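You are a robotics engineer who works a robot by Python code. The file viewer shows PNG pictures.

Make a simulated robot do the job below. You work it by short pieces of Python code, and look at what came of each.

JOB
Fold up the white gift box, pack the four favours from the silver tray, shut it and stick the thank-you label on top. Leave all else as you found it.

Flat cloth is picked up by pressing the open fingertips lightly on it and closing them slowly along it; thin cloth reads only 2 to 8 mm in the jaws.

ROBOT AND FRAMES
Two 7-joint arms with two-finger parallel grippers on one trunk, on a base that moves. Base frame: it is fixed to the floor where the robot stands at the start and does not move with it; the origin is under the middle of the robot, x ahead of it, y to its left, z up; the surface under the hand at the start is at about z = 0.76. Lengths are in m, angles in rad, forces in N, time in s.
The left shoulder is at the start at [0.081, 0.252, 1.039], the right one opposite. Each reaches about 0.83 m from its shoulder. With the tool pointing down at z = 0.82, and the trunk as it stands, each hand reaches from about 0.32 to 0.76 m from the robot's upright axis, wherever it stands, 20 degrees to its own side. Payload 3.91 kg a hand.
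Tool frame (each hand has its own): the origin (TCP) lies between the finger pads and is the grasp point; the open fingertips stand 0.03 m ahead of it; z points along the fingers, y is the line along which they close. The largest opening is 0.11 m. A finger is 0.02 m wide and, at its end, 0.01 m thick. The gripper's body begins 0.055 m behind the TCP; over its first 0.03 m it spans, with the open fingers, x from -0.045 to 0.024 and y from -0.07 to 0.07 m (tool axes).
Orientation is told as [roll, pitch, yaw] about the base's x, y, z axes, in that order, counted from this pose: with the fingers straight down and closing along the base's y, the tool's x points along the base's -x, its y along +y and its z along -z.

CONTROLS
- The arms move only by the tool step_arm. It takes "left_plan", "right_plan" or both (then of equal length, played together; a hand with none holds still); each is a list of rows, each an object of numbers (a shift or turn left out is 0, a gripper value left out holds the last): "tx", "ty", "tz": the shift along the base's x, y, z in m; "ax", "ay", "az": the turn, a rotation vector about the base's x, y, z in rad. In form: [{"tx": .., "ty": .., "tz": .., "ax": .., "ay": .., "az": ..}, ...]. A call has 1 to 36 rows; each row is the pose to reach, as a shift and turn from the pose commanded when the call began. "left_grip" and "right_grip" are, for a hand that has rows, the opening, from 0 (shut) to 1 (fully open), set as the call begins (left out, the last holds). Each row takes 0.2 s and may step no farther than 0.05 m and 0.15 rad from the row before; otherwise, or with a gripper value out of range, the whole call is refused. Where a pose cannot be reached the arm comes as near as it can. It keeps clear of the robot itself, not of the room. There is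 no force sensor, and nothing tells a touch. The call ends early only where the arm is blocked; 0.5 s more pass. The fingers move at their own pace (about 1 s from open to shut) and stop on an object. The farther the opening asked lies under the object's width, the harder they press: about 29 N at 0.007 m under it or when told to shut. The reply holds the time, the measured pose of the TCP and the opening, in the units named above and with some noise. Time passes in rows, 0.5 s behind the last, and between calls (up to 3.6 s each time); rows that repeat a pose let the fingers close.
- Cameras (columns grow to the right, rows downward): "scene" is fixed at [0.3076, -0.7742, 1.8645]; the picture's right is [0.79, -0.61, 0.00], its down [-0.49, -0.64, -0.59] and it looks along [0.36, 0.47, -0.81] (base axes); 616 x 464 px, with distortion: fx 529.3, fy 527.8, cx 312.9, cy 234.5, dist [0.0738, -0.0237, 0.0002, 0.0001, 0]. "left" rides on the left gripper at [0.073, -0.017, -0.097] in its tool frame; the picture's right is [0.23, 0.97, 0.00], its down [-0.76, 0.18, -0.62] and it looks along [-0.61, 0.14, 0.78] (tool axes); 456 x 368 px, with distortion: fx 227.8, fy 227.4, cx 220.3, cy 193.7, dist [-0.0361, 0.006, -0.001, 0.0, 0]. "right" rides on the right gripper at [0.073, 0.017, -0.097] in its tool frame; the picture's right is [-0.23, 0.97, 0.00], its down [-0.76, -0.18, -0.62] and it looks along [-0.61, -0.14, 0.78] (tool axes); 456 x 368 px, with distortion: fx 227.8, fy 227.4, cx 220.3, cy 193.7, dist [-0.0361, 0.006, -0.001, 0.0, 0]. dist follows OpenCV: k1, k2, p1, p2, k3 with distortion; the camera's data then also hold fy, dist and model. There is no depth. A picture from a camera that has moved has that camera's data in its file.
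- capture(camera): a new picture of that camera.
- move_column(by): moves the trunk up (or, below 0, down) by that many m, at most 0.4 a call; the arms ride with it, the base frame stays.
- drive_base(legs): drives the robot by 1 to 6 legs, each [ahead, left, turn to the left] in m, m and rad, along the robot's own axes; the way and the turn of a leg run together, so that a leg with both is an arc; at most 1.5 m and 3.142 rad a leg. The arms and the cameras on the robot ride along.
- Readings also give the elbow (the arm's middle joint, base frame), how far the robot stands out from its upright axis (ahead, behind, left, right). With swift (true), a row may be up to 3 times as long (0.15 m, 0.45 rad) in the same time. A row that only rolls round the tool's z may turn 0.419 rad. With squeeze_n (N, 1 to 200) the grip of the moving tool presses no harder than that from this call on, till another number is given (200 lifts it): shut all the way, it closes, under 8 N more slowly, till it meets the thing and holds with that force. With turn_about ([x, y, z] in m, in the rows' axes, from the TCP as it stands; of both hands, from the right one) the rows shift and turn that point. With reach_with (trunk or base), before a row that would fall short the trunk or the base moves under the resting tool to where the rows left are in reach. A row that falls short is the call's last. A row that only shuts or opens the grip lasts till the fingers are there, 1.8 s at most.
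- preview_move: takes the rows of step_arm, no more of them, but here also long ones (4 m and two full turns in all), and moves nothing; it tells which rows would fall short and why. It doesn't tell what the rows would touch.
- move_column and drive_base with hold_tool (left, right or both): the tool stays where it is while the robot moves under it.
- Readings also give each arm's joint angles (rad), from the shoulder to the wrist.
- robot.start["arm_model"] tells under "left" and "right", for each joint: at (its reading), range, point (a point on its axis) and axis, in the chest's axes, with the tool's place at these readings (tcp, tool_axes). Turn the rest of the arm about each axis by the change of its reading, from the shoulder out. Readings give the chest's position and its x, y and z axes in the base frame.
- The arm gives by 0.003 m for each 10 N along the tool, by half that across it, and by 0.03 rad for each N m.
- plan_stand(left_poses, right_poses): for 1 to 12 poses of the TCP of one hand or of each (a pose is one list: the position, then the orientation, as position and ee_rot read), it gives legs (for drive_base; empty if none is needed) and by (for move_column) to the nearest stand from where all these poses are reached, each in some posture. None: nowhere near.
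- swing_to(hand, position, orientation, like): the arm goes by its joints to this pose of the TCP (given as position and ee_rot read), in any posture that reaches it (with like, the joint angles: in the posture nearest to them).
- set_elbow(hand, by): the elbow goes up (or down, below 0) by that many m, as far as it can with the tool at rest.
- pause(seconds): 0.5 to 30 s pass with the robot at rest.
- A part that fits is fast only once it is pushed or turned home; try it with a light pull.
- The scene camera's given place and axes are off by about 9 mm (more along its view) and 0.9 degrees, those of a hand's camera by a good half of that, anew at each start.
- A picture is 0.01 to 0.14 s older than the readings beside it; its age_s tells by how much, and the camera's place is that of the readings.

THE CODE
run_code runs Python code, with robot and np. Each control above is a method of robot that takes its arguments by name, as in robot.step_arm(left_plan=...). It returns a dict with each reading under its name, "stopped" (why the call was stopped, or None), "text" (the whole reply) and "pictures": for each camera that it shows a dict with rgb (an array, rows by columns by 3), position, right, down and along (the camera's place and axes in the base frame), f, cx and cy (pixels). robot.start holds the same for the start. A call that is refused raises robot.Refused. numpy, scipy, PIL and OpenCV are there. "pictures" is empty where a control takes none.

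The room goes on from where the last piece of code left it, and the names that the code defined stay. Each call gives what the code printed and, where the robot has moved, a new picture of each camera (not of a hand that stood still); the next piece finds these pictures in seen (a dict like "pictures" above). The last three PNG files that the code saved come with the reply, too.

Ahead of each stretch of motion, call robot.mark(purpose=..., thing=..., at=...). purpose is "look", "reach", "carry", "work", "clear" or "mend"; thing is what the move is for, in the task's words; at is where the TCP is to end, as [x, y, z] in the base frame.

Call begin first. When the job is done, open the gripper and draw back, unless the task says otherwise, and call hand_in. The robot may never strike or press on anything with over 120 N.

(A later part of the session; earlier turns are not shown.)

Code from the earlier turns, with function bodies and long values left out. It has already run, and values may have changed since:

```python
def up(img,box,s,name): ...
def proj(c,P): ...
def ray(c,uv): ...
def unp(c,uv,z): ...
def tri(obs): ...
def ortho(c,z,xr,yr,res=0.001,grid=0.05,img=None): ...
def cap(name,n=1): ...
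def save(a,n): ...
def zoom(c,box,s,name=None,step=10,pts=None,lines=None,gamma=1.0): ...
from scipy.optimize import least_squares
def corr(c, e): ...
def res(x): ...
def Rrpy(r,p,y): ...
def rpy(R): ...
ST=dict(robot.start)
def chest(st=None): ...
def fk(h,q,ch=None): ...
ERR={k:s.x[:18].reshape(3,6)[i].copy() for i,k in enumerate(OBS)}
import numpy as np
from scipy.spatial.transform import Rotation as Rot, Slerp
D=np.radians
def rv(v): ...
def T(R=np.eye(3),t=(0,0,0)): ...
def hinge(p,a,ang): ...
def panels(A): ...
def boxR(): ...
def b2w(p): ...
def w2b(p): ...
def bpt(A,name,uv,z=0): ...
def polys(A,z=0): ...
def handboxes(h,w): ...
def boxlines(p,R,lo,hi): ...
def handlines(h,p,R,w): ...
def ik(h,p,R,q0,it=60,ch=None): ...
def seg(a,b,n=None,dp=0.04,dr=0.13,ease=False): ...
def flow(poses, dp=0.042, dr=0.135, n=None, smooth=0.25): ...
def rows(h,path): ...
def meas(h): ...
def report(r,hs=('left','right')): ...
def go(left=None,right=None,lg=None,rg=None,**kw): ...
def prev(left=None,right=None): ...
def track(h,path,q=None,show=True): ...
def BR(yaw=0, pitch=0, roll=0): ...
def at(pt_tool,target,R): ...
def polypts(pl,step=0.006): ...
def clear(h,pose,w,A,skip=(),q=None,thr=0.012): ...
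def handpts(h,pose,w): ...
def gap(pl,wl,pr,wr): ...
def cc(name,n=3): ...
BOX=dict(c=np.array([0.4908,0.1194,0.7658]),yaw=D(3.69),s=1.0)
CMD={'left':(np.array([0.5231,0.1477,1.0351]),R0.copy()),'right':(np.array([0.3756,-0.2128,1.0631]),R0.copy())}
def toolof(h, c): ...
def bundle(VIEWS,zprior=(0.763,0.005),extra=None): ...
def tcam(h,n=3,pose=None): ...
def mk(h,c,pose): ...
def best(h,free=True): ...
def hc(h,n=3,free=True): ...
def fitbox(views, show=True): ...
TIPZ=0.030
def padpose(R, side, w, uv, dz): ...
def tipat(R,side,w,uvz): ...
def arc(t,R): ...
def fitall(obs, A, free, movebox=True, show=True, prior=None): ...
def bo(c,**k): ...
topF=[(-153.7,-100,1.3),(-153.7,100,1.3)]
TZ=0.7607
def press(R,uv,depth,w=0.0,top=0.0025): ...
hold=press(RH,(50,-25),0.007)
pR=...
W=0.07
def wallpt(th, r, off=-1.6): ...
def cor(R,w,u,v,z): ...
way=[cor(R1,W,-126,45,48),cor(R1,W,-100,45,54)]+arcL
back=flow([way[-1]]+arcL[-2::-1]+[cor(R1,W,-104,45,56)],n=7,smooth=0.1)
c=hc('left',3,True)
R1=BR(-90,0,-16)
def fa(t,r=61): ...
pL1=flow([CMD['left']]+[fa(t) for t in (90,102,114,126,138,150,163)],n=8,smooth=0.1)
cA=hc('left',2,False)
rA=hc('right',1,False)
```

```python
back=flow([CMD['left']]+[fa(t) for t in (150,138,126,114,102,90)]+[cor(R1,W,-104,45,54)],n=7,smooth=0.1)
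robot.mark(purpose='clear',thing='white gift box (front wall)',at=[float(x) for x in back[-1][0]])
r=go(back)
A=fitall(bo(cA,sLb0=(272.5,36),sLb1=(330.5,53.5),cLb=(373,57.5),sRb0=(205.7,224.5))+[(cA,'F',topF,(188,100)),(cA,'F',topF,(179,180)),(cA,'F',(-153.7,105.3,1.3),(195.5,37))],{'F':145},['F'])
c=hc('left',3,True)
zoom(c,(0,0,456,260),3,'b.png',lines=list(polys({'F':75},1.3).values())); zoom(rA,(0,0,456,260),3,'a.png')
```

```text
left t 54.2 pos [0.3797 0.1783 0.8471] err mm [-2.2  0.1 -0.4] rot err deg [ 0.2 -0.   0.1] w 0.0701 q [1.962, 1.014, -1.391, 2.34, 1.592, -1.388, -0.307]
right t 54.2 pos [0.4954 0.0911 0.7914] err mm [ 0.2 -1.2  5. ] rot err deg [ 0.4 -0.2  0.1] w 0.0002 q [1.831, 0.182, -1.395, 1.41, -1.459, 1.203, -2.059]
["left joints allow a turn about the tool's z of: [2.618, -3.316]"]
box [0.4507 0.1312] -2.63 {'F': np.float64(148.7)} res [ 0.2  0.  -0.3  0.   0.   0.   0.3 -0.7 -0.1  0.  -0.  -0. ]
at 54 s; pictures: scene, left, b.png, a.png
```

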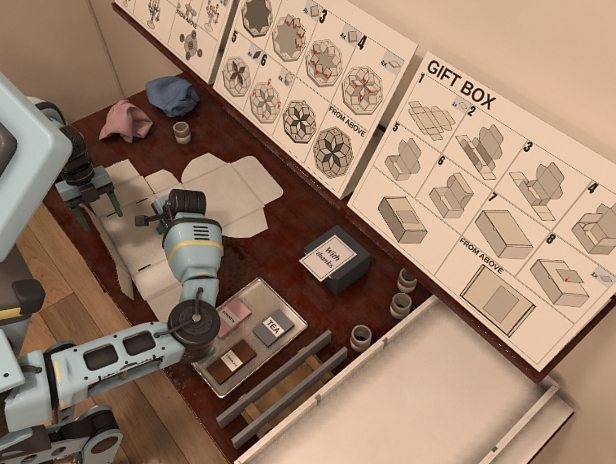

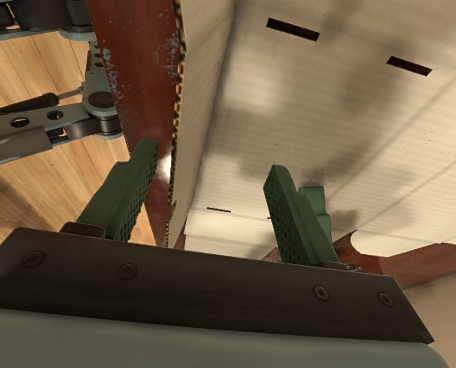

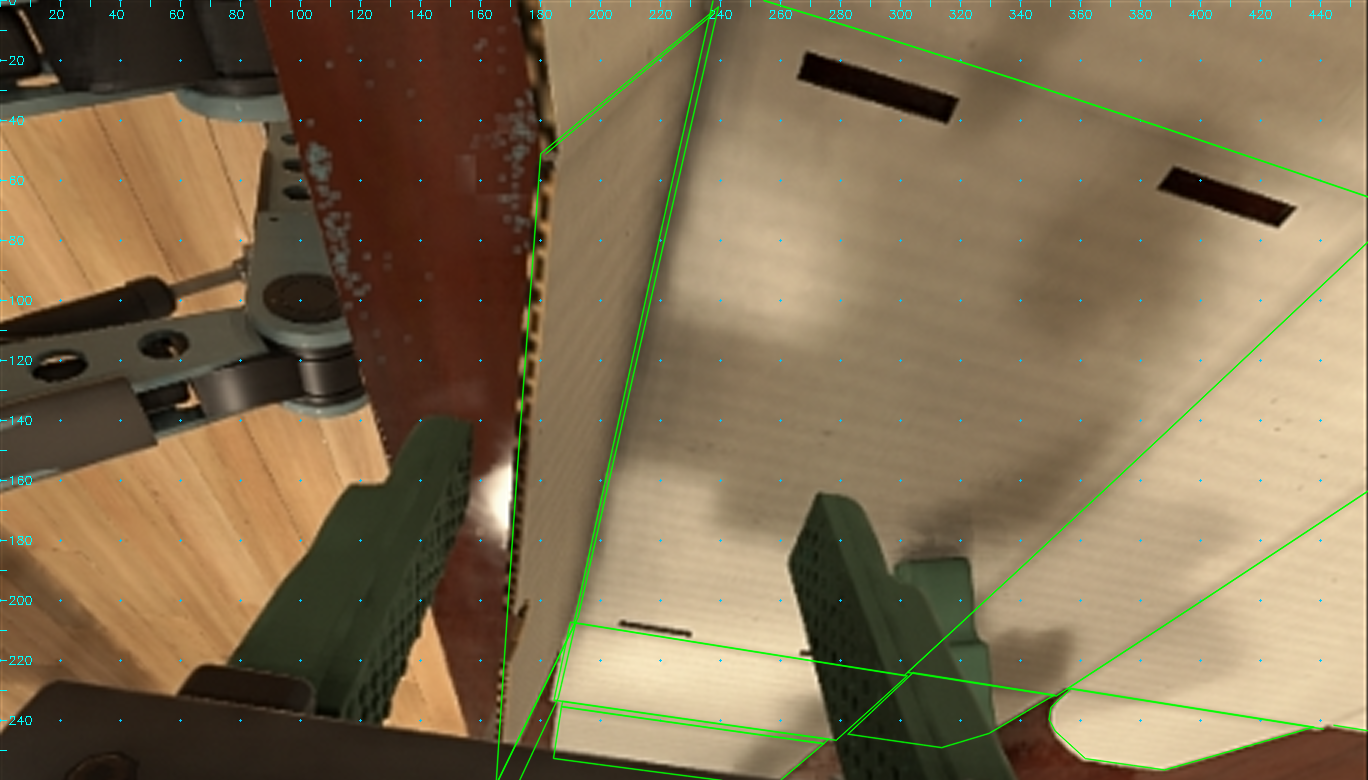

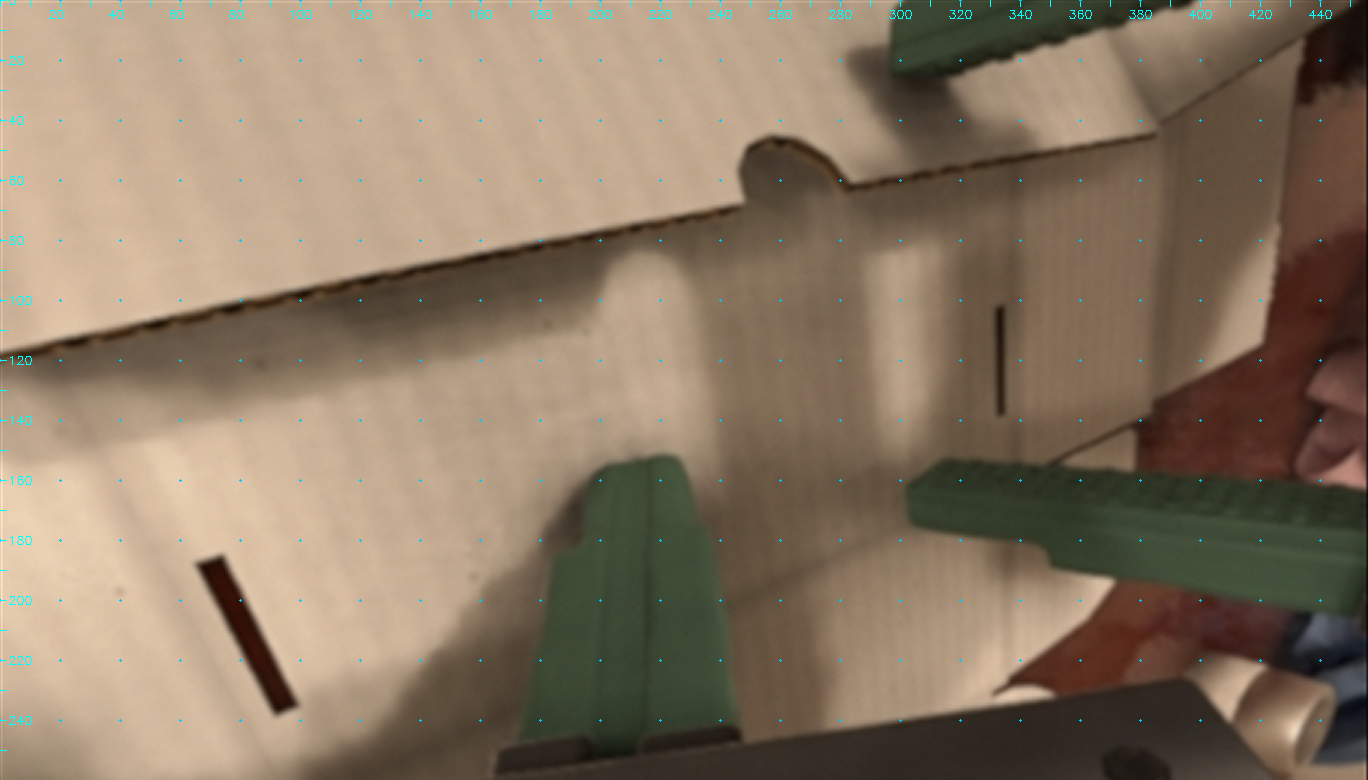

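```python
A=fitall(bo(c,sLf0=(267.3,21.5),sLf1=(317.5,37),sLb0=(388.5,59),sLb1=(429.5,72.3),sRf0=(206.5,207.5),sRf1=(230.5,211.3))+[(c,'F',topF,(181,100)),(c,'F',topF,(174.5,180))],{'F':76},['F'])
A.update(eFL=-8,eFR=-8)
BOX['tilt']=np.eye(3)
def b2w(p): return BOX['c']+(np.asarray(p,float)*0.001*BOX['s'])@(boxR()@BOX['tilt']).T
def w2b(p): return (np.asarray(p,float)-BOX['c'])@(boxR()@BOX['tilt'])*1000/BOX['s']
import copy
BOX0=copy.deepcopy(BOX)
def rolled(deg,pivot=176,base=None,pitch=0):
    b=copy.deepcopy(base or BOX0); Rt=rv([D(deg),0,0])@rv([0,D(pitch),0]); Rz=rv([0,0,b['yaw']]); pv=np.array([-0.076,pivot*1e-3,0])
    b['tilt']=Rt; b['c']=b['c']+Rz@(pv-Rt@pv); return b
class using:
    def __init__(s,b): s.b=b
    def __enter__(s): s.old=copy.deepcopy(BOX); BOX.update(copy.deepcopy(s.b))
    def __exit__(s,*a): BOX.update(s.old)
def earpose(A,phi=25,s_=12,r_=31,back=0):
    M=panels(A)['eBR'][0]; Rw=boxR()@BOX['tilt']@M[:3,:3]
    z=np.array([-np.sin(D(phi)),np.cos(D(phi)),0]); x=np.array([np.cos(D(phi)),np.sin(D(phi)),0]); y=np.cross(z,x)
    R=Rw@np.stack([x,y,z],1); tip=bpt(A,'eBR',(76+r_,-104.5-s_))
    return at((0,0,TIPZ+back),tip,R)
OBST={'tray':((0.37,-0.375,0.76),(0.64,-0.165,0.795)),'disp':((0.71,-0.33,0.76),(0.88,-0.185,0.84)),'cup':((0.67,0.345,0.76),(0.73,0.41,0.835)),
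      'pink':((0.50,0.44,0.76),(0.69,0.62,0.81)),'grey':((0.33,0.435,0.76),(0.47,0.60,0.81)),'rails':((0.35,-0.47,0.76),(0.67,-0.385,0.83)),'table':((0.30,-1,0.7),(1.0,1,TZ))}
def room(h,pose,w,q=None,thr=0.012):
    X=handpts(h,pose,w); out=[]; S=[(pose[0]-.19*pose[1][:,2],0.066,'wrist')]
    if q is not None:
        pts=fk(h,q)[2]; S+=[(p,0.062,'forearm') for p in np.linspace(pts[3],pts[5],8)]
    for n,(lo,hi) in OBST.items():
        f=lambda P:np.linalg.norm(np.maximum(np.maximum(np.array(lo)-P,P-np.array(hi)),0),axis=-1)
        d=f(X).min()
        if d<thr: out.append((n,'hand',round(float(d)*1000)))
        d,k=min((f(p)-r,k) for p,r,k in S)
        if d<thr: out.append((n,k,round(float(d)*1000)))
    return out
def fl(x): return [(a,b,float(c)) for a,b,c in x]
bR=rolled(-20,pitch=5)
with using(bR):
    A1=dict(A,F=82,B=5); g=earpose(A1); pre=earpose(A1,back=0.075)
    print(g[0],np.degrees(rpy(g[1])),fl(clear('right',g,0.035,A1,skip=('eBR',))),room('right',g,0.035))
# roll the right hand round on the way
p,R=CMD['right']; m1=(p+[0,-0.02,0.05],R)
Rm=R@rv([0,0,D(85)]); m2=(np.array([0.56,-0.08,0.95]),rv(Rot.from_matrix(pre[1]@(R@rv([0,0,D(170)])).T).as_rotvec()*0.5)@Rm)
pa=flow([CMD['right'],m1,m2,pre]); q=track('right',pa+[g]); print(len(pa))
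qq=q[-1]
for B,e,ro,dz in [(5,0,-20,0),(20,8,-13,0.002),(40,14,-6,0.005),(60,12,-1,0.006),(80,3,0,0.004),(100,-9,0,0.003),(120,-22,0,0.003),(135,-30,0,0.003),(145,-35,0,0.003)]:
    b=rolled(ro,pivot=108); b['c'][2]+=dz
    with using(b):
        A2=dict(A,B=B,eBR=e); P=earpose(A2); qq,er=ik('right',*P,qq)
        print(B,np.round(P[0],3),round(er,4),np.round(qq,2),fl(clear('right',P,0.003,A2,skip=('eBR',),q=qq,thr=0.008)),room('right',P,0.003,qq))
```

```text
box [0.4494 0.1305] -2.62 {'F': np.float64(77.5)} res [-0.1  0.1  0.  -0.2  0.1  0.1 -0.1  0.   0.2 -0.3  0.2 -0.2 -0.3  0.4]
[ 0.5632652  -0.00464132  0.85895028] [ -71.74387599   -8.31087173 -158.96257045] [] []
right ik worst 0.0001 q [ 1.86  0.38 -1.43  1.11 -0.56  1.25  0.16] elbow [ 0.387 -0.349  0.953]
25
5 [ 0.564 -0.003  0.852] 0.0 [ 1.86  0.37 -1.43  1.1  -0.6   1.26  0.09] [('B', 'f+', 7.6), ('B', 'f-', 7.6)] []
20 [ 0.559 -0.008  0.84 ] 0.0 [ 1.88  0.42 -1.45  1.22 -0.73  1.15 -0.04] [('B', 'f+', 7.6), ('B', 'f-', 7.6)] []
40 [ 0.547 -0.012  0.828] 0.0 [ 1.86  0.54 -1.47  1.48 -0.91  0.9  -0.18] [('B', 'f+', 7.6), ('B', 'f-', 7.7)] []
60 [ 0.534 -0.016  0.814] 0.0 [ 1.76  0.63 -1.43  1.64 -1.04  0.7  -0.44] [('B', 'f+', 7.6), ('B', 'f-', 7.6)] []
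80 [ 0.525 -0.018  0.809] 0.0 [ 1.66  0.65 -1.34  1.68 -1.08  0.68 -0.83] [('B', 'f+', 7.6), ('B', 'f-', 7.6)] []
100 [ 0.518 -0.017  0.809] 0.0001 [ 1.62  0.64 -1.28  1.68 -1.13  0.75 -1.2 ] [('B', 'f+', 7.6), ('B', 'f-', 7.6)] [('rails', 'forearm', 10)]
120 [ 0.51  -0.014  0.81 ] 0.0 [ 1.67  0.62 -1.29  1.72 -1.26  0.82 -1.45] [('B', 'f+', 7.7), ('B', 'f-', 7.6)] []
135 [ 0.502 -0.011  0.81 ] 0.0 [ 1.72  0.63 -1.35  1.8  -1.45  0.8  -1.51] [('B', 'f+', 7.7), ('B', 'f-', 7.6)] []
145 [ 0.497 -0.009  0.808] 0.0 [ 1.77  0.64 -1.41  1.87 -1.62  0.79 -1.48] [('B', 'f+', 7.8), ('B', 'f-', 7.7)] []
at 54 s; pictures: none, as the robot has not moved
```

```python
RP=BR(-90,-3,-6); pinL=at((0,0,TIPZ),b2w((-77.3,45,25)),RP)
pL=flow([CMD['left'],pinL],n=5)
def rollpose(P,deg,pivot=176):
    Rz=boxR(); Rw=Rz@rv([D(deg),0,0])@Rz.T; o=BOX0['c']+Rz@[0,pivot*1e-3,0]
    return (o+Rw@(P[0]-o),Rw@P[1])
with using(bR):
    g=earpose(A1,phi=28); pre=earpose(A1,phi=28,back=0.095)
m2=(np.array([0.57,-0.08,0.94]),rv(Rot.from_matrix(pre[1]@(R@rv([0,0,D(165)])).T).as_rotvec()*0.5)@R@rv([0,0,D(82)]))
pa=flow([CMD['right'],(p+[0.01,-0.02,0.04],R@rv([0,0,D(12)])),m2,pre]); n=len(pa)
ro=np.r_[np.zeros(n-8),-20*np.array([.08,.22,.39,.56,.72,.86,.96,1])]
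pL2=[rollpose(pinL,d) for d in ro]
qL=track('left',pL+pL2); qR=track('right',pa)
for i in range(0,n):
    with using(rolled(ro[i],pitch=-ro[i]/4)):
        o=fl(clear('right',pa[i],0.04,A1,q=qR[i],thr=0.02))+room('right',pa[i],0.04,qR[i])+room('left',pL2[i],0.0,qL[5+i]); gp=gap(pL2[i],0,pa[i],0.04)
        if o or gp<30: print(i,gp,o)
print(np.round(np.max([q[3] for q in qL]),2),n)
print(robot.preview_move(left_plan=rows('left',pL+pL2),right_plan=rows('right',[CMD['right']]*5+pa))['text'])
```

```text
left ik worst 0.0001 q [ 1.91  1.25 -1.35  2.39  1.68 -1.19 -0.5 ] elbow [0.21  0.558 1.015]
right ik worst 0.0001 q [ 1.93  0.35 -1.37  0.77 -0.54  1.61  0.08] elbow [ 0.395 -0.34   0.974]
0 62.8 [('base', 'f-', 0.0), ('base', 'g-', 12.1), ('table', 'hand', 0)]
1 82.9 [('base', 'f-', 19.1)]
2.41 24
every row is in reach
at 54 s; pictures: scene
```

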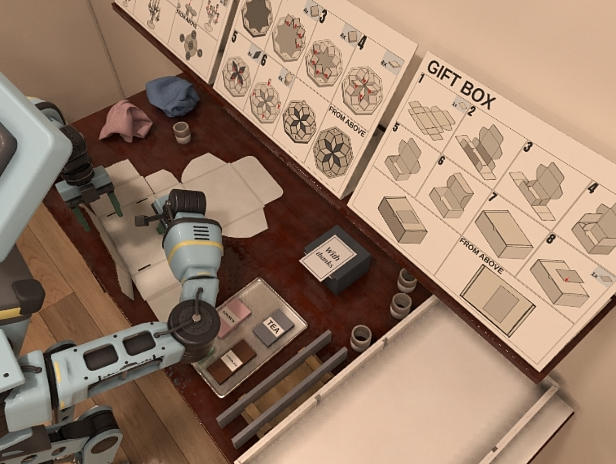

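```python
robot.mark(purpose='reach',thing='white gift box (pinch the front wall)',at=[float(x) for x in pinL[0]])
r=go(pL,lg=0.0,squeeze_n=200)
robot.mark(purpose='reach',thing='white gift box (tip the blank, right back ear)',at=[float(x) for x in pre[0]])
r=go(pL2,pa)
cL=hc('left',3,True); cR=hc('right',4,True); cS=corr(cap('scene',4),ERR['scene'])
with using(bR):
    ln=list(polys(A1,1.3).values())
zoom(cR,(0,0,456,260),3,'a.png',lines=ln); zoom(cL,(0,0,456,260),3,'b.png',lines=ln); zoom(cS,(40,110,320,340),5,'c.png',lines=ln)
```

```text
left t 55.7 pos [0.3719 0.1814 0.8291] err mm [-0.4 -1.2 12.3] rot err deg [-0.3 -0.4 -0.1] w 0.0028 q [2.002, 0.948, -1.484, 2.405, 1.44, -1.491, -0.164]
right t 55.7 pos [0.4953 0.091  0.7916] err mm [ 0.1 -1.3  5.2] rot err deg [ 0.7 -0.5 -0.1] w 0.0002 q [1.836, 0.183, -1.391, 1.412, -1.461, 1.201, -2.056]
["left joints allow a turn about the tool's z of: [2.793, -3.142]"]
left t 60.9 pos [0.3734 0.21   0.8563] err mm [-0.1  0.9 -0.8] rot err deg [ 0.4 -0.3 -0. ] w 0.0025 q [1.929, 1.25, -1.353, 2.4, 1.682, -1.203, -0.492]
right t 60.9 pos [ 0.606  -0.0836  0.8866] err mm [ 0.4  1.2 -0.8] rot err deg [-0.2  0.2  0.1] w 0.0002 q [1.941, 0.36, -1.386, 0.782, -0.532, 1.609, 0.087]
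["left joints allow a turn about the tool's z of: [2.443, -3.491]", "right joints allow a turn about the tool's z of: [3.142, -3.142]"]
at 61 s; pictures: scene, right, left, a.png, b.png, c.png
```

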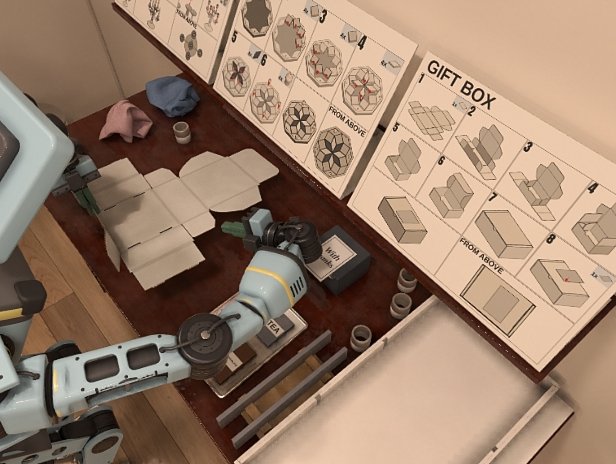

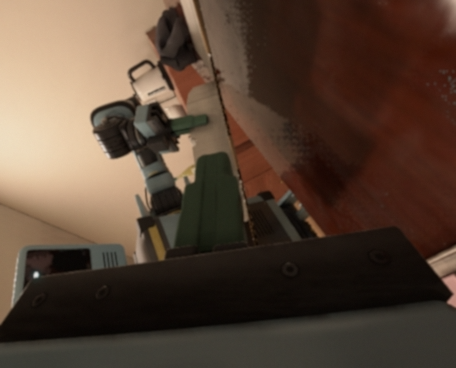

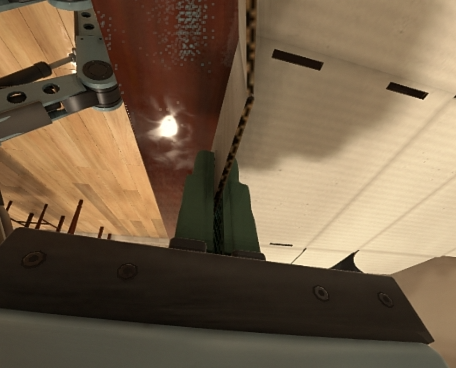

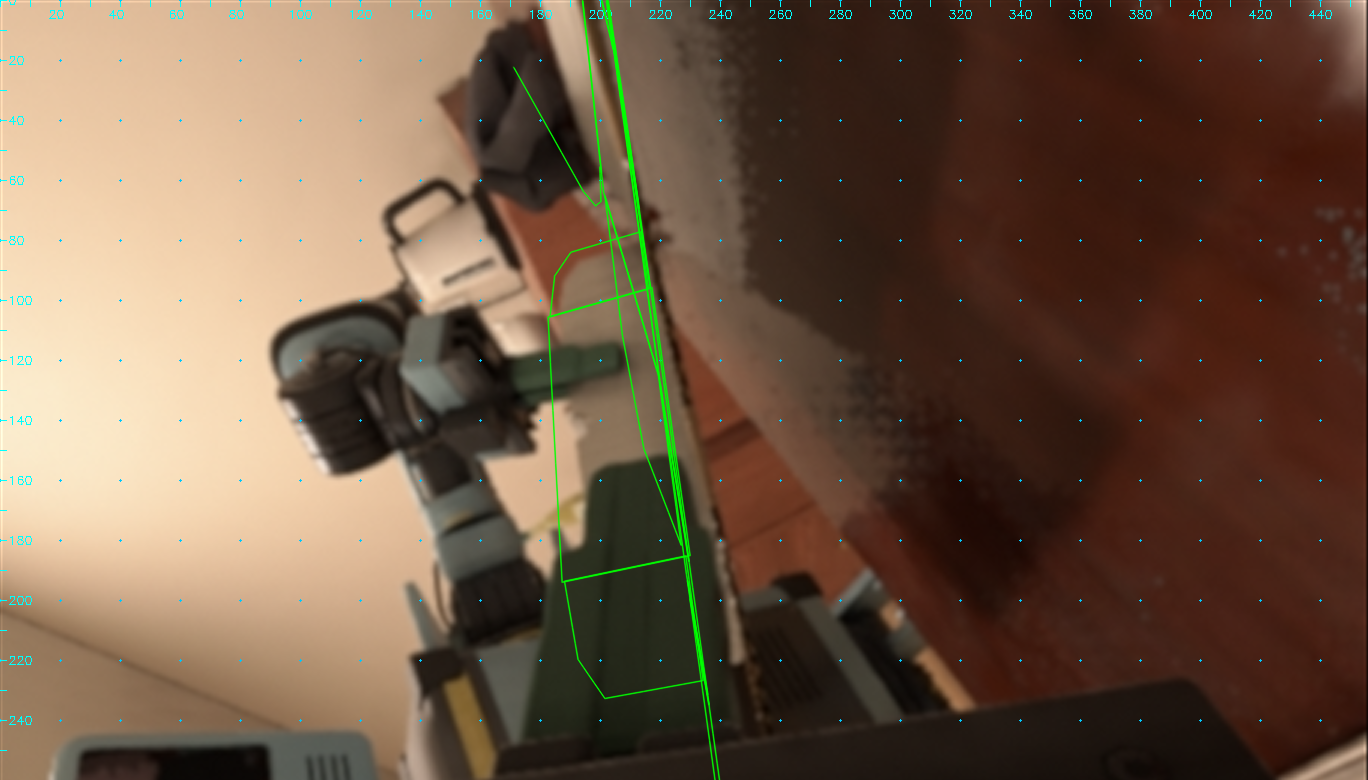

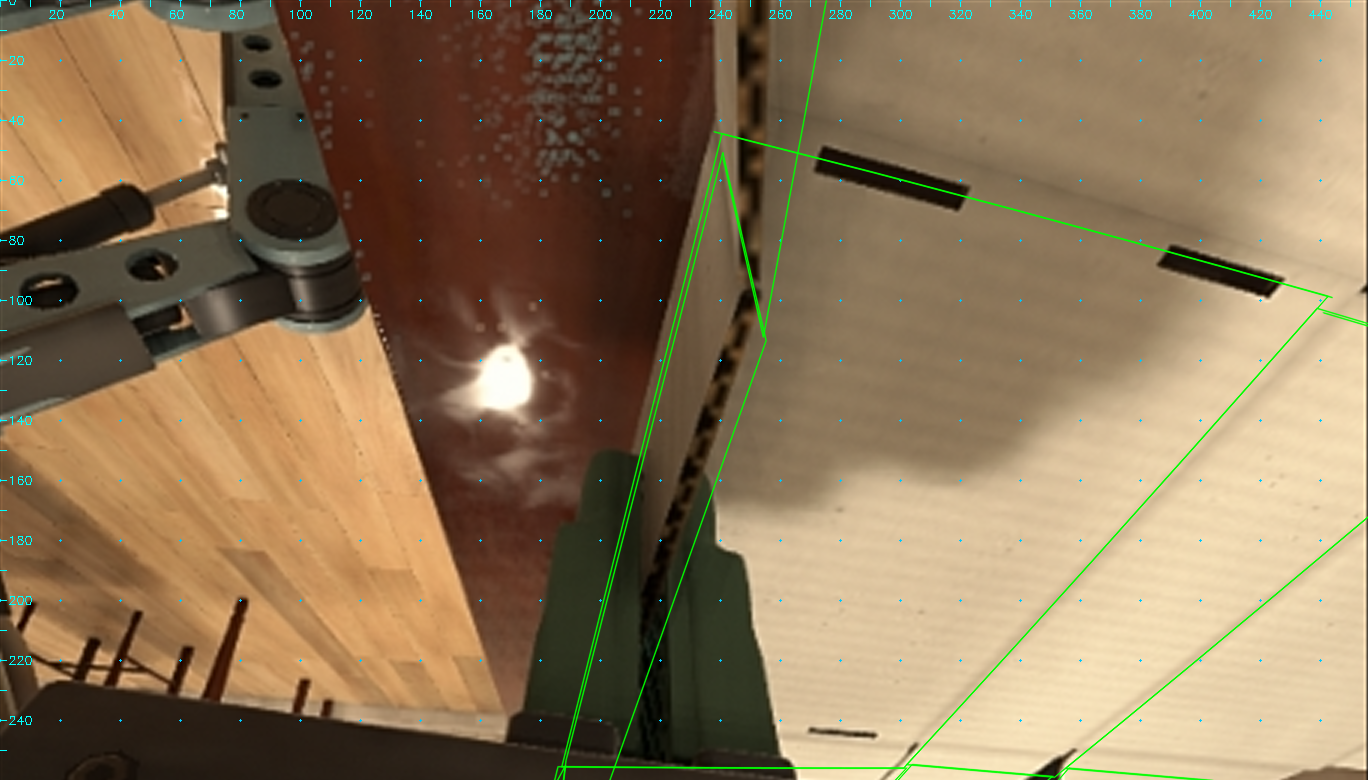

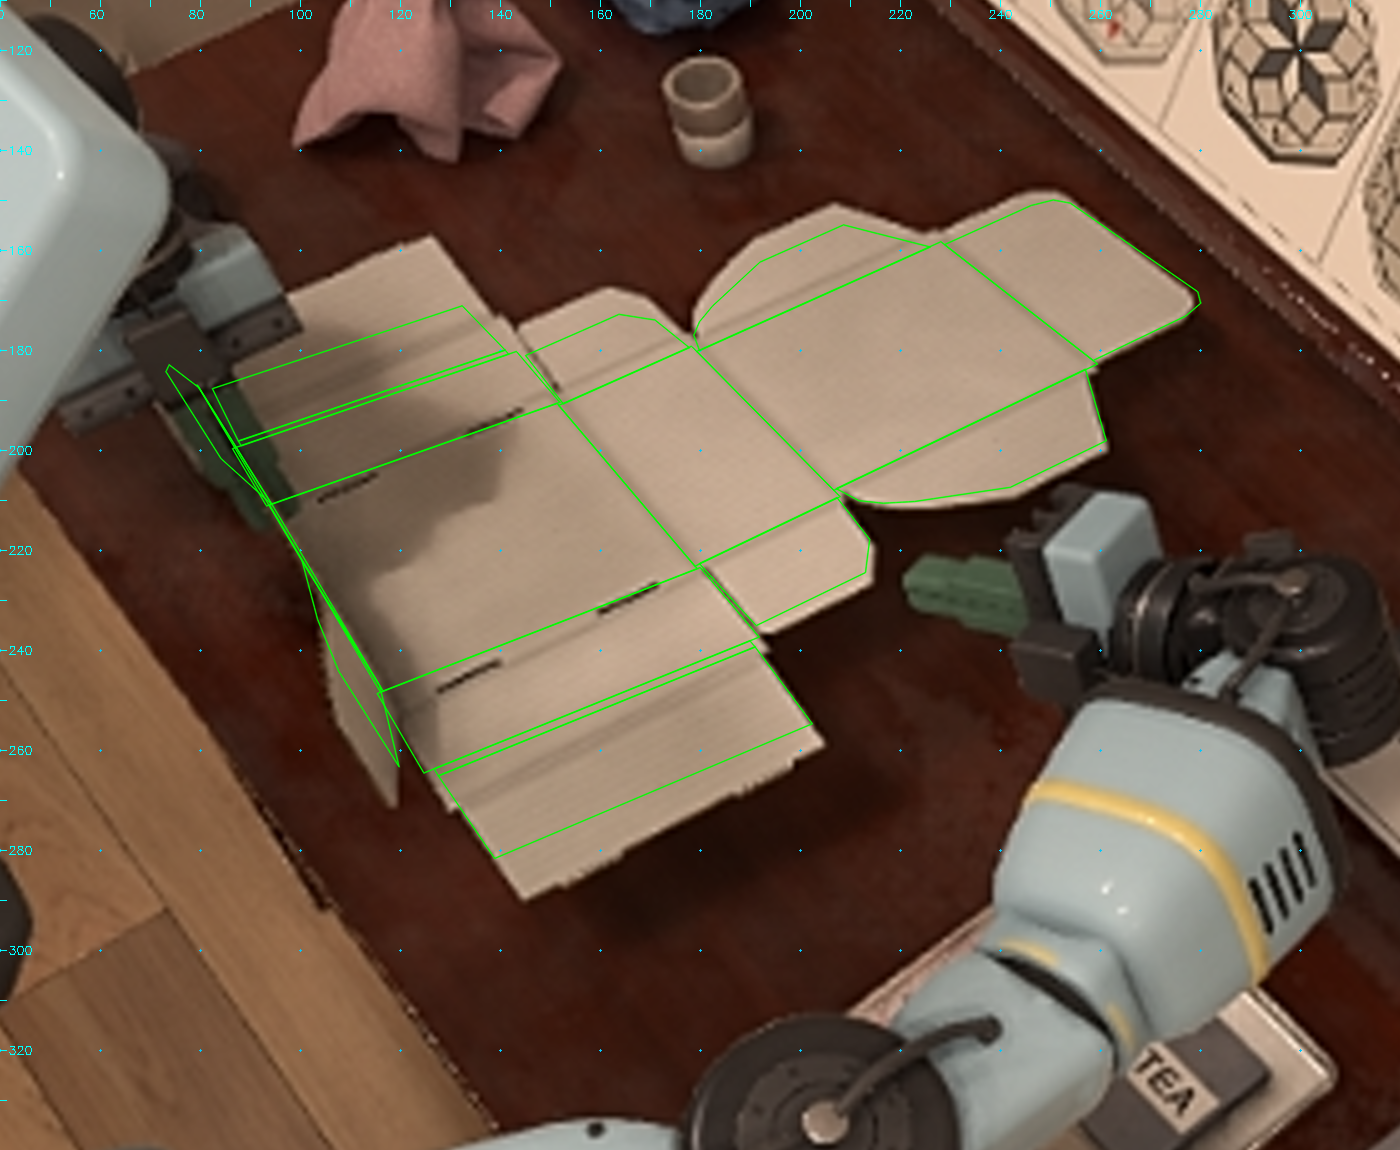

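```python
def fit6(obs,A,free,show=True,sd=20):
    A=dict(A); c0=BOX['c'].copy(); T0=BOX['tilt'].copy()
    def res(x):
        BOX['c']=c0+x[:3]; BOX['tilt']=rv(x[3:6])@T0
        for k,v in zip(free,x[6:]): A[k]=v
        Pn=panels(A); r=[]
        for c,n,p,uv in obs:
            p=np.array(p,float); M=Pn[n][0]
            if p.ndim==1: r+=list(proj(c,b2w(M[:3,:3]@p+M[:3,3]))-uv)
            else:
                a,b=b2w(p@M[:3,:3].T+M[:3,3]); nn=np.cross(a-c['position'],b-c['position']); r.append(c['f']*nn@ray(c,uv)/np.linalg.norm(nn))
        return np.r_[r,x[:3]*10,x[3:6]*2,(x[6:]-x0[6:])/sd]
    x0=np.r_[np.zeros(6),[A.get(k,0) for k in free]]
    s=least_squares(res,x0,x_scale=[.01]*3+[.05]*3+[5]*len(free)); res(s.x)
    if show: print('c',np.round(BOX['c'],4),'rpy',np.round(np.degrees(Rot.from_matrix(boxR()@BOX['tilt']).as_euler('xyz')),1),{k:round(float(A[k]),1) for k in free},'res',np.round(s.fun[:len(s.fun)-6-len(free)],1))
    return A
BOX.update(copy.deepcopy(bR))
obs=bo(cS,sLf0=(103.5,210),sLf1=(115.5,205),sLb0=(133.5,196.7),sLb1=(144.5,191.7),sRf0=(127.5,248.3),sRf1=(140,242.3),sRb0=(159.5,233),sRb1=(171.5,226.5),cRb=(180,223.3),cLb=(152,188.5))
obs+=bo(cL,sLf0=(272.5,53),sLf1=(321.5,66),sLb0=(388.5,85),sLb1=(425.5,96),sRb0=(269.5,243.5),sRb1=(292,245),cRb=(305,248))
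obs+=[(cS,'eBR',(136,-176.7,1.3),(214.7,226.3)),(cS,'eBR',(149,-152,1.3),(214.5,218.3)),(cS,'dR',(272.7,-166.5,1.3),(261.3,200)),(cS,'dR',(219,-165.7,1.3),(244,208.5)),
 (cS,'iR',(-70.5,-267.3,1.3),(145,290)),(cS,'iR',(70.5,-267.3,1.3),(204.8,258.7)),(cS,'lid',(305,-92,1.3),(259.5,183.5)),(cS,'lid',(305,92,1.3),(228.5,156)),(cL,'B',(155,-97,1.3),(358,250)),(cS,'B',(155,-97,1.3),(208,208.5)),(cS,'B',(155,97,1.3),(178.5,177))]
A1=fit6(obs,A1,['B','lid','oR','eBR','dR'],sd=5)
ln=list(polys(A1,0).values())
zoom(cR,(160,0,290,250),5.5,'a.png',lines=[polys(A1,0)[k] for k in ('eBR','dR','iR')],gamma=0.7); zoom(cR,(160,0,290,250),5.5,'b.png',gamma=0.7)
g=earpose(A1,phi=28); print(g[0],np.degrees(rpy(g[1])),(g[0]-CMD['right'][0])@CMD['right'][1])
```

```text
c [0.4514 0.1419 0.8062] rpy [-16.8  -0.1  -2.3] {'B': 0.3, 'lid': -1.3, 'oR': -0.4, 'eBR': 0.4, 'dR': 0.8} res [-0.   0.4 -0.3  0.2 -0.5  0.5 -0.3  0.5 -0.3 -0.1 -0.  -0.2 -0.1 -0.3
  0.   0.3  0.4  0.3 -0.7 -0.4  0.7 -0.1 -0.1  0.2 -0.4  0.3  0.1  0.3
  0.2 -0.7  0.1 -0.   0.6 -0.1 -0.6 -0.3  0.2  0.7  0.6 -0.1 -1.3  0.4
 -0.4  0.1  0.1  0.  -0.5 -0.6 -0.2  0.8  0.6 -0.  -0.3 -0.4  0.3  0.3]
[ 5.67434665e-01 -5.92827720e-04  8.48526816e-01] [ -74.5234965    -7.62794342 -155.36107398] [0.00548584 0.00834633 0.09983445]
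at 61 s; pictures: a.png, b.png
```

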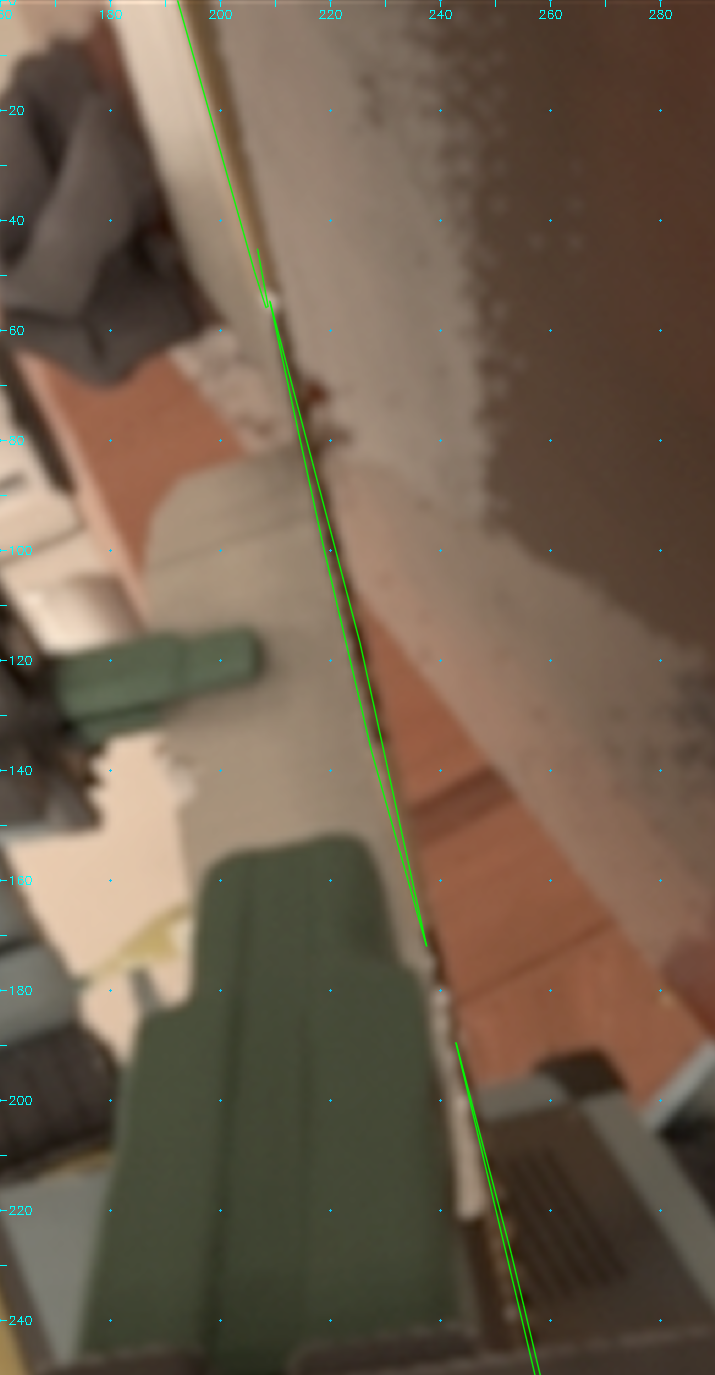

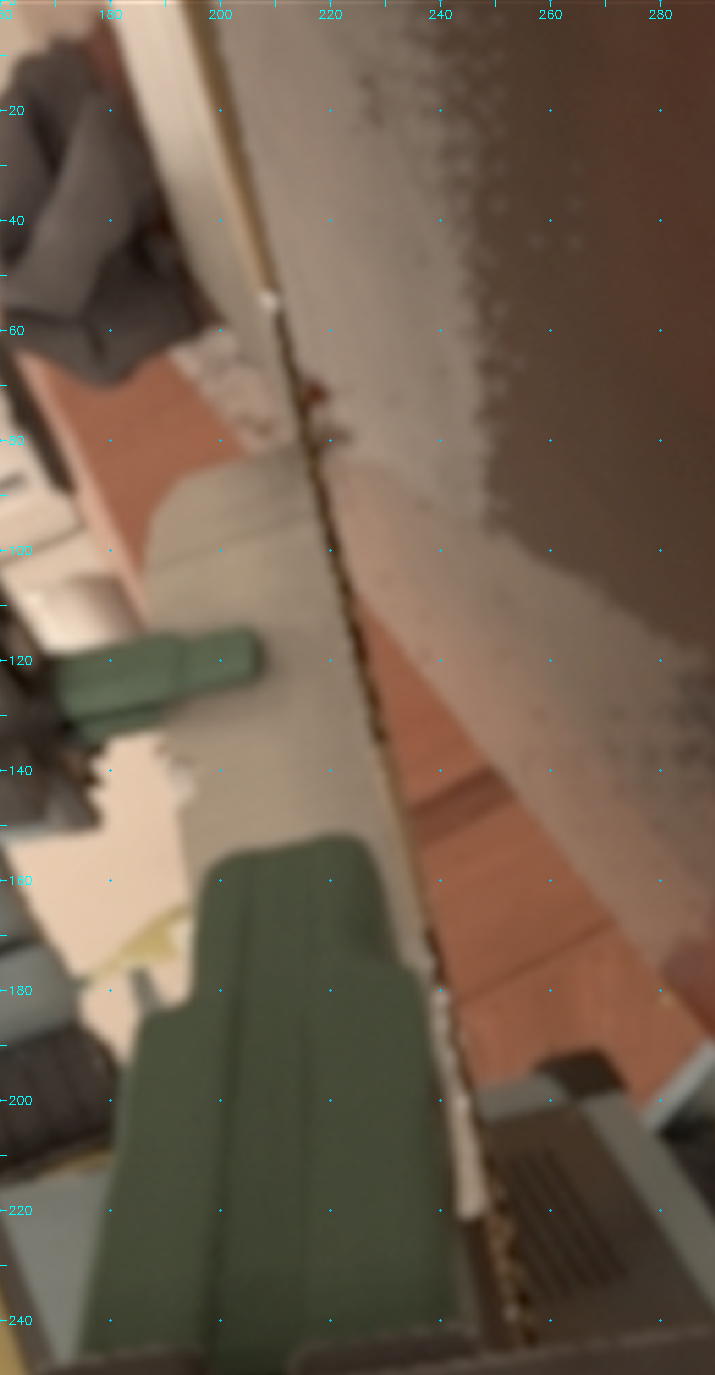

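```python
pa=flow([CMD['right'],earpose(A1,phi=28,back=0.07),g],n=6)
q=track('right',pa); print([fl(clear('right',P,0.04,A1,thr=0.008))+room('right',P,0.04,k) for P,k in zip(pa,q)])
robot.mark(purpose='reach',thing='white gift box (right back ear)',at=[float(x) for x in g[0]])
r=go(None,pa,rg=0.04/0.11)
cR=hc('right',2,True); zoom(cR,(0,0,456,260),3,'a.png',lines=[polys(A1,0)[k] for k in ('eBR','dR','B')],gamma=0.8)
```

```text
right ik worst 0.0001 q [ 1.84  0.31 -1.39  0.98 -0.55  1.36  0.09] elbow [ 0.391 -0.327  0.939]
[[], [], [], [], [], [('dR', 'cam', 5.2)]]
left t 62.5 pos [0.3733 0.2098 0.8561] err mm [-0.2  0.7 -1. ] rot err deg [ 0.6 -0.1 -0.1] w 0.0025 q [1.929, 1.248, -1.353, 2.4, 1.682, -1.204, -0.492]
right t 62.5 pos [ 0.569  -0.0021  0.8478] err mm [ 1.6 -1.5 -0.7] rot err deg [-0.1  0.2 -0.2] w 0.0398 q [1.833, 0.316, -1.379, 0.984, -0.56, 1.363, 0.094]
["right joints allow a turn about the tool's z of: [3.491, -3.316]"]
at 62 s; pictures: scene, right, a.png
```

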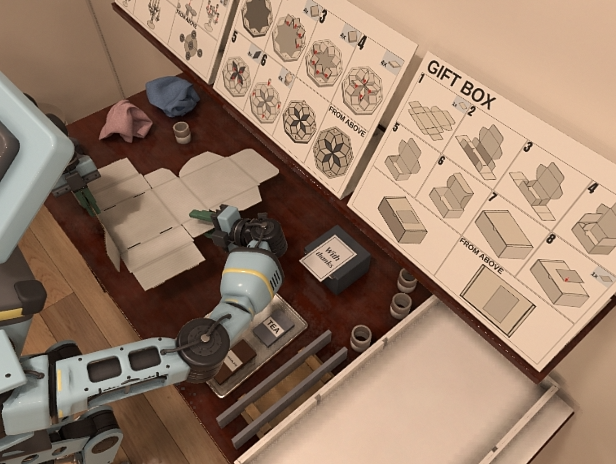

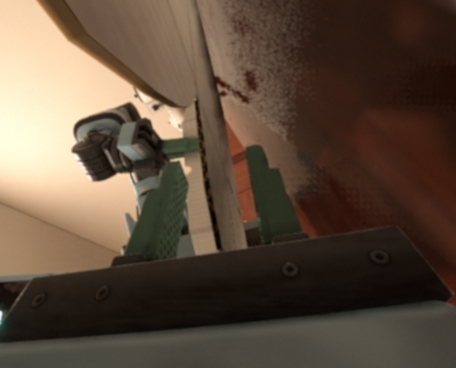

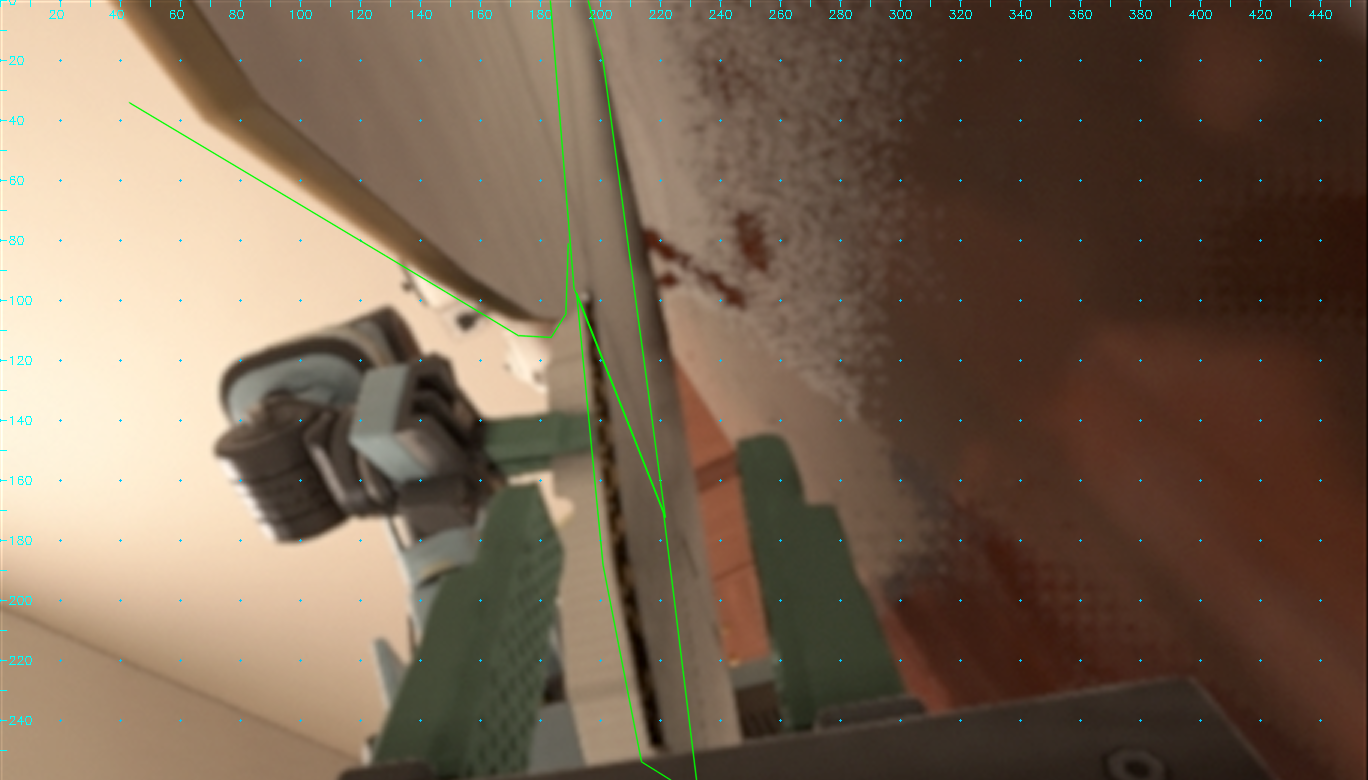

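```python
BOXg=copy.deepcopy(BOX)
def state(theta,roll,h,e,t):
    # wall at theta to the table, hinge's right end h mm up, base's front edge on the table where it reaches
    pit=-min(np.degrees(np.arcsin(max(h+roll*3.7,0)/153)),25)   # nose down
    yaw=BOXg['yaw']*(1-t)
    Rt=rv([D(roll),0,0])@rv([0,D(pit),0]); Rz=rv([0,0,yaw])
    with using(BOXg): h0=b2w((76,-104.5,0))
    h1=np.array([0.475+0.0766,0.12-0.1053,0]); hp=h0*(1-t)+h1*t; hp[2]=0.7619+h*1e-3
    b=dict(c=hp-Rz@Rt@np.array([0.076,-0.1045,0])*BOX['s'],yaw=yaw,s=BOX['s'],tilt=Rt)
    return b,dict(A,B=theta+pit,eBR=e,eBL=0)
with using(BOXg): print((b2w((76,-104.5,0))[2]-0.7619)*1000)
KEY=[(0.3,-16.8,75,0,0),(22,-9,68,0,0.3),(45,-1,48,0,0.7),(65,0,24,0,1),(85,0,8,-3,1),(105,0,4,-13,1),(125,0,3,-25,1),(145,0,3,-35,1)]
way=[]; 
for k in KEY:
    b,A2=state(*k)
    with using(b): way.append(earpose(A2,phi=28))
way[0]=CMD['right']
pR=flow(way,smooth=0.1); qR=track('right',pR); print(len(pR))
qq=ST['right_joint angles']
for k,P in zip(KEY,way):
    b,A2=state(*k); qq,_=ik('right',*P,qq)
    with using(b): print(k,np.round(fk('right',qq)[2][3],3),fl(clear('right',P,0.003,A2,skip=('eBR','B'),q=qq,thr=0.008)),room('right',P,0.003,qq,thr=0.02))
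pl,Rl=CMD['left']; waitL=(np.array([0.455,0.365,0.93]),rv([D(-35),0,0])@Rrpy(0,0,D(-90)))
pL=[CMD['left']]+flow([CMD['left'],(pl-0.07*Rl[:,2],Rl),waitL],n=8); qL=track('left',pL)
for B in (90,110,130,150):
    b,A2=state(B,0,3,0,1)
    with using(b): print(B,fl(clear('left',waitL,0.06,A2,q=qL[-1],thr=0.03)),room('left',waitL,0.06,qL[-1],thr=0.03))
pR=[CMD['right']]*4+pR
print(robot.preview_move(left_plan=rows('left',pL+[pL[-1]]*(len(pR)-len(pL))),right_plan=rows('right',pR))['text'])
```

```text
74.89737245319661
right ik worst 0.0001 q [ 1.76  0.61 -1.33  1.78 -1.58  0.87 -1.6 ] elbow [ 0.35  -0.418  0.929]
22
(0.3, -16.8, 75, 0, 0) [ 0.39  -0.327  0.938] [('dR', 'cam', 4.5)] []
(22, -9, 68, 0, 0.3) [ 0.389 -0.332  0.938] [('dR', 'cam', 5.2)] []
(45, -1, 48, 0, 0.7) [ 0.378 -0.354  0.925] [('dR', 'cam', 5.2)] []
(65, 0, 24, 0, 1) [ 0.365 -0.381  0.918] [('dR', 'cam', 5.2)] []
(85, 0, 8, -3, 1) [ 0.349 -0.403  0.908] [('dR', 'cam', 5.3)] [('rails', 'forearm', 16)]
(105, 0, 4, -13, 1) [ 0.346 -0.407  0.905] [] [('rails', 'forearm', 13)]
(125, 0, 3, -25, 1) [ 0.349 -0.41   0.914] [] [('table', 'hand', 20)]
(145, 0, 3, -35, 1) [ 0.35  -0.418  0.93 ] [] [('table', 'hand', 17)]
left ik worst 0.0 q [ 2.    1.39 -1.24  1.83  2.14 -1.48 -1.12] elbow [0.168 0.574 1.032]
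90 [] []
110 [] []
130 [] []
150 [] []
every row is in reach
at 62 s; pictures: scene
```

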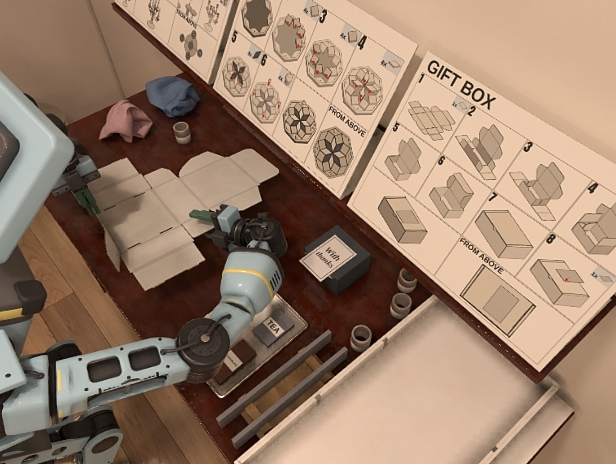

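```python
robot.mark(purpose='reach',thing='white gift box (pinch the right back ear)',at=[float(x) for x in CMD['right'][0]])
r=go(None,[CMD['right']],rg=0.0)
pR=[CMD['right']]*3+flow(way[:4],smooth=0.1)
robot.mark(purpose='work',thing='white gift box (back wall)',at=[float(x) for x in way[3][0]])
r=go(pL,pR,lg=0.06/0.11)
print(ST['right_elbow'])
cL=hc('left',3,True); cS=corr(cap('scene',3),ERR['scene'])
b,A2=state(*KEY[3]); BOX.update(b); ln=list(polys(A2,1.3).values())
zoom(cL,(0,0,456,260),3,'b.png',lines=ln); zoom(cS,(40,90,320,340),5,'c.png',lines=ln)
```

```text
left t 63.2 pos [0.3733 0.2098 0.8561] err mm [-0.2  0.7 -1. ] rot err deg [ 0.6 -0.1 -0.1] w 0.0025 q [1.929, 1.248, -1.353, 2.4, 1.682, -1.203, -0.492]
right t 63.2 pos [ 0.5689 -0.0021  0.8479] err mm [ 1.5 -1.5 -0.6] rot err deg [-0.1  0.2 -0.2] w 0.0023 q [1.833, 0.316, -1.379, 0.984, -0.56, 1.363, 0.094]
["right joints allow a turn about the tool's z of: [3.491, -3.316]"]
left t 67.1 pos [0.4544 0.3651 0.9302] err mm [-0.6  0.1  0.2] rot err deg [0.  0.  0.1] w 0.0594 q [1.939, 1.389, -1.183, 1.833, 2.128, -1.477, -1.11]
right t 67.1 pos [ 0.5708 -0.0239  0.8265] err mm [ 0.  -0.  -0.5] rot err deg [ 0.1  0.7 -0.1] w 0.0023 q [1.73, 0.478, -1.248, 1.283, -0.885, 1.103, -0.838]
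["left joints allow a turn about the tool's z of: [1.92, -4.014]", "right joints allow a turn about the tool's z of: [4.712, -2.269]"]
[0.3621, -0.3787, 0.9219]
at 67 s; pictures: scene, right, left, b.png, c.png
```

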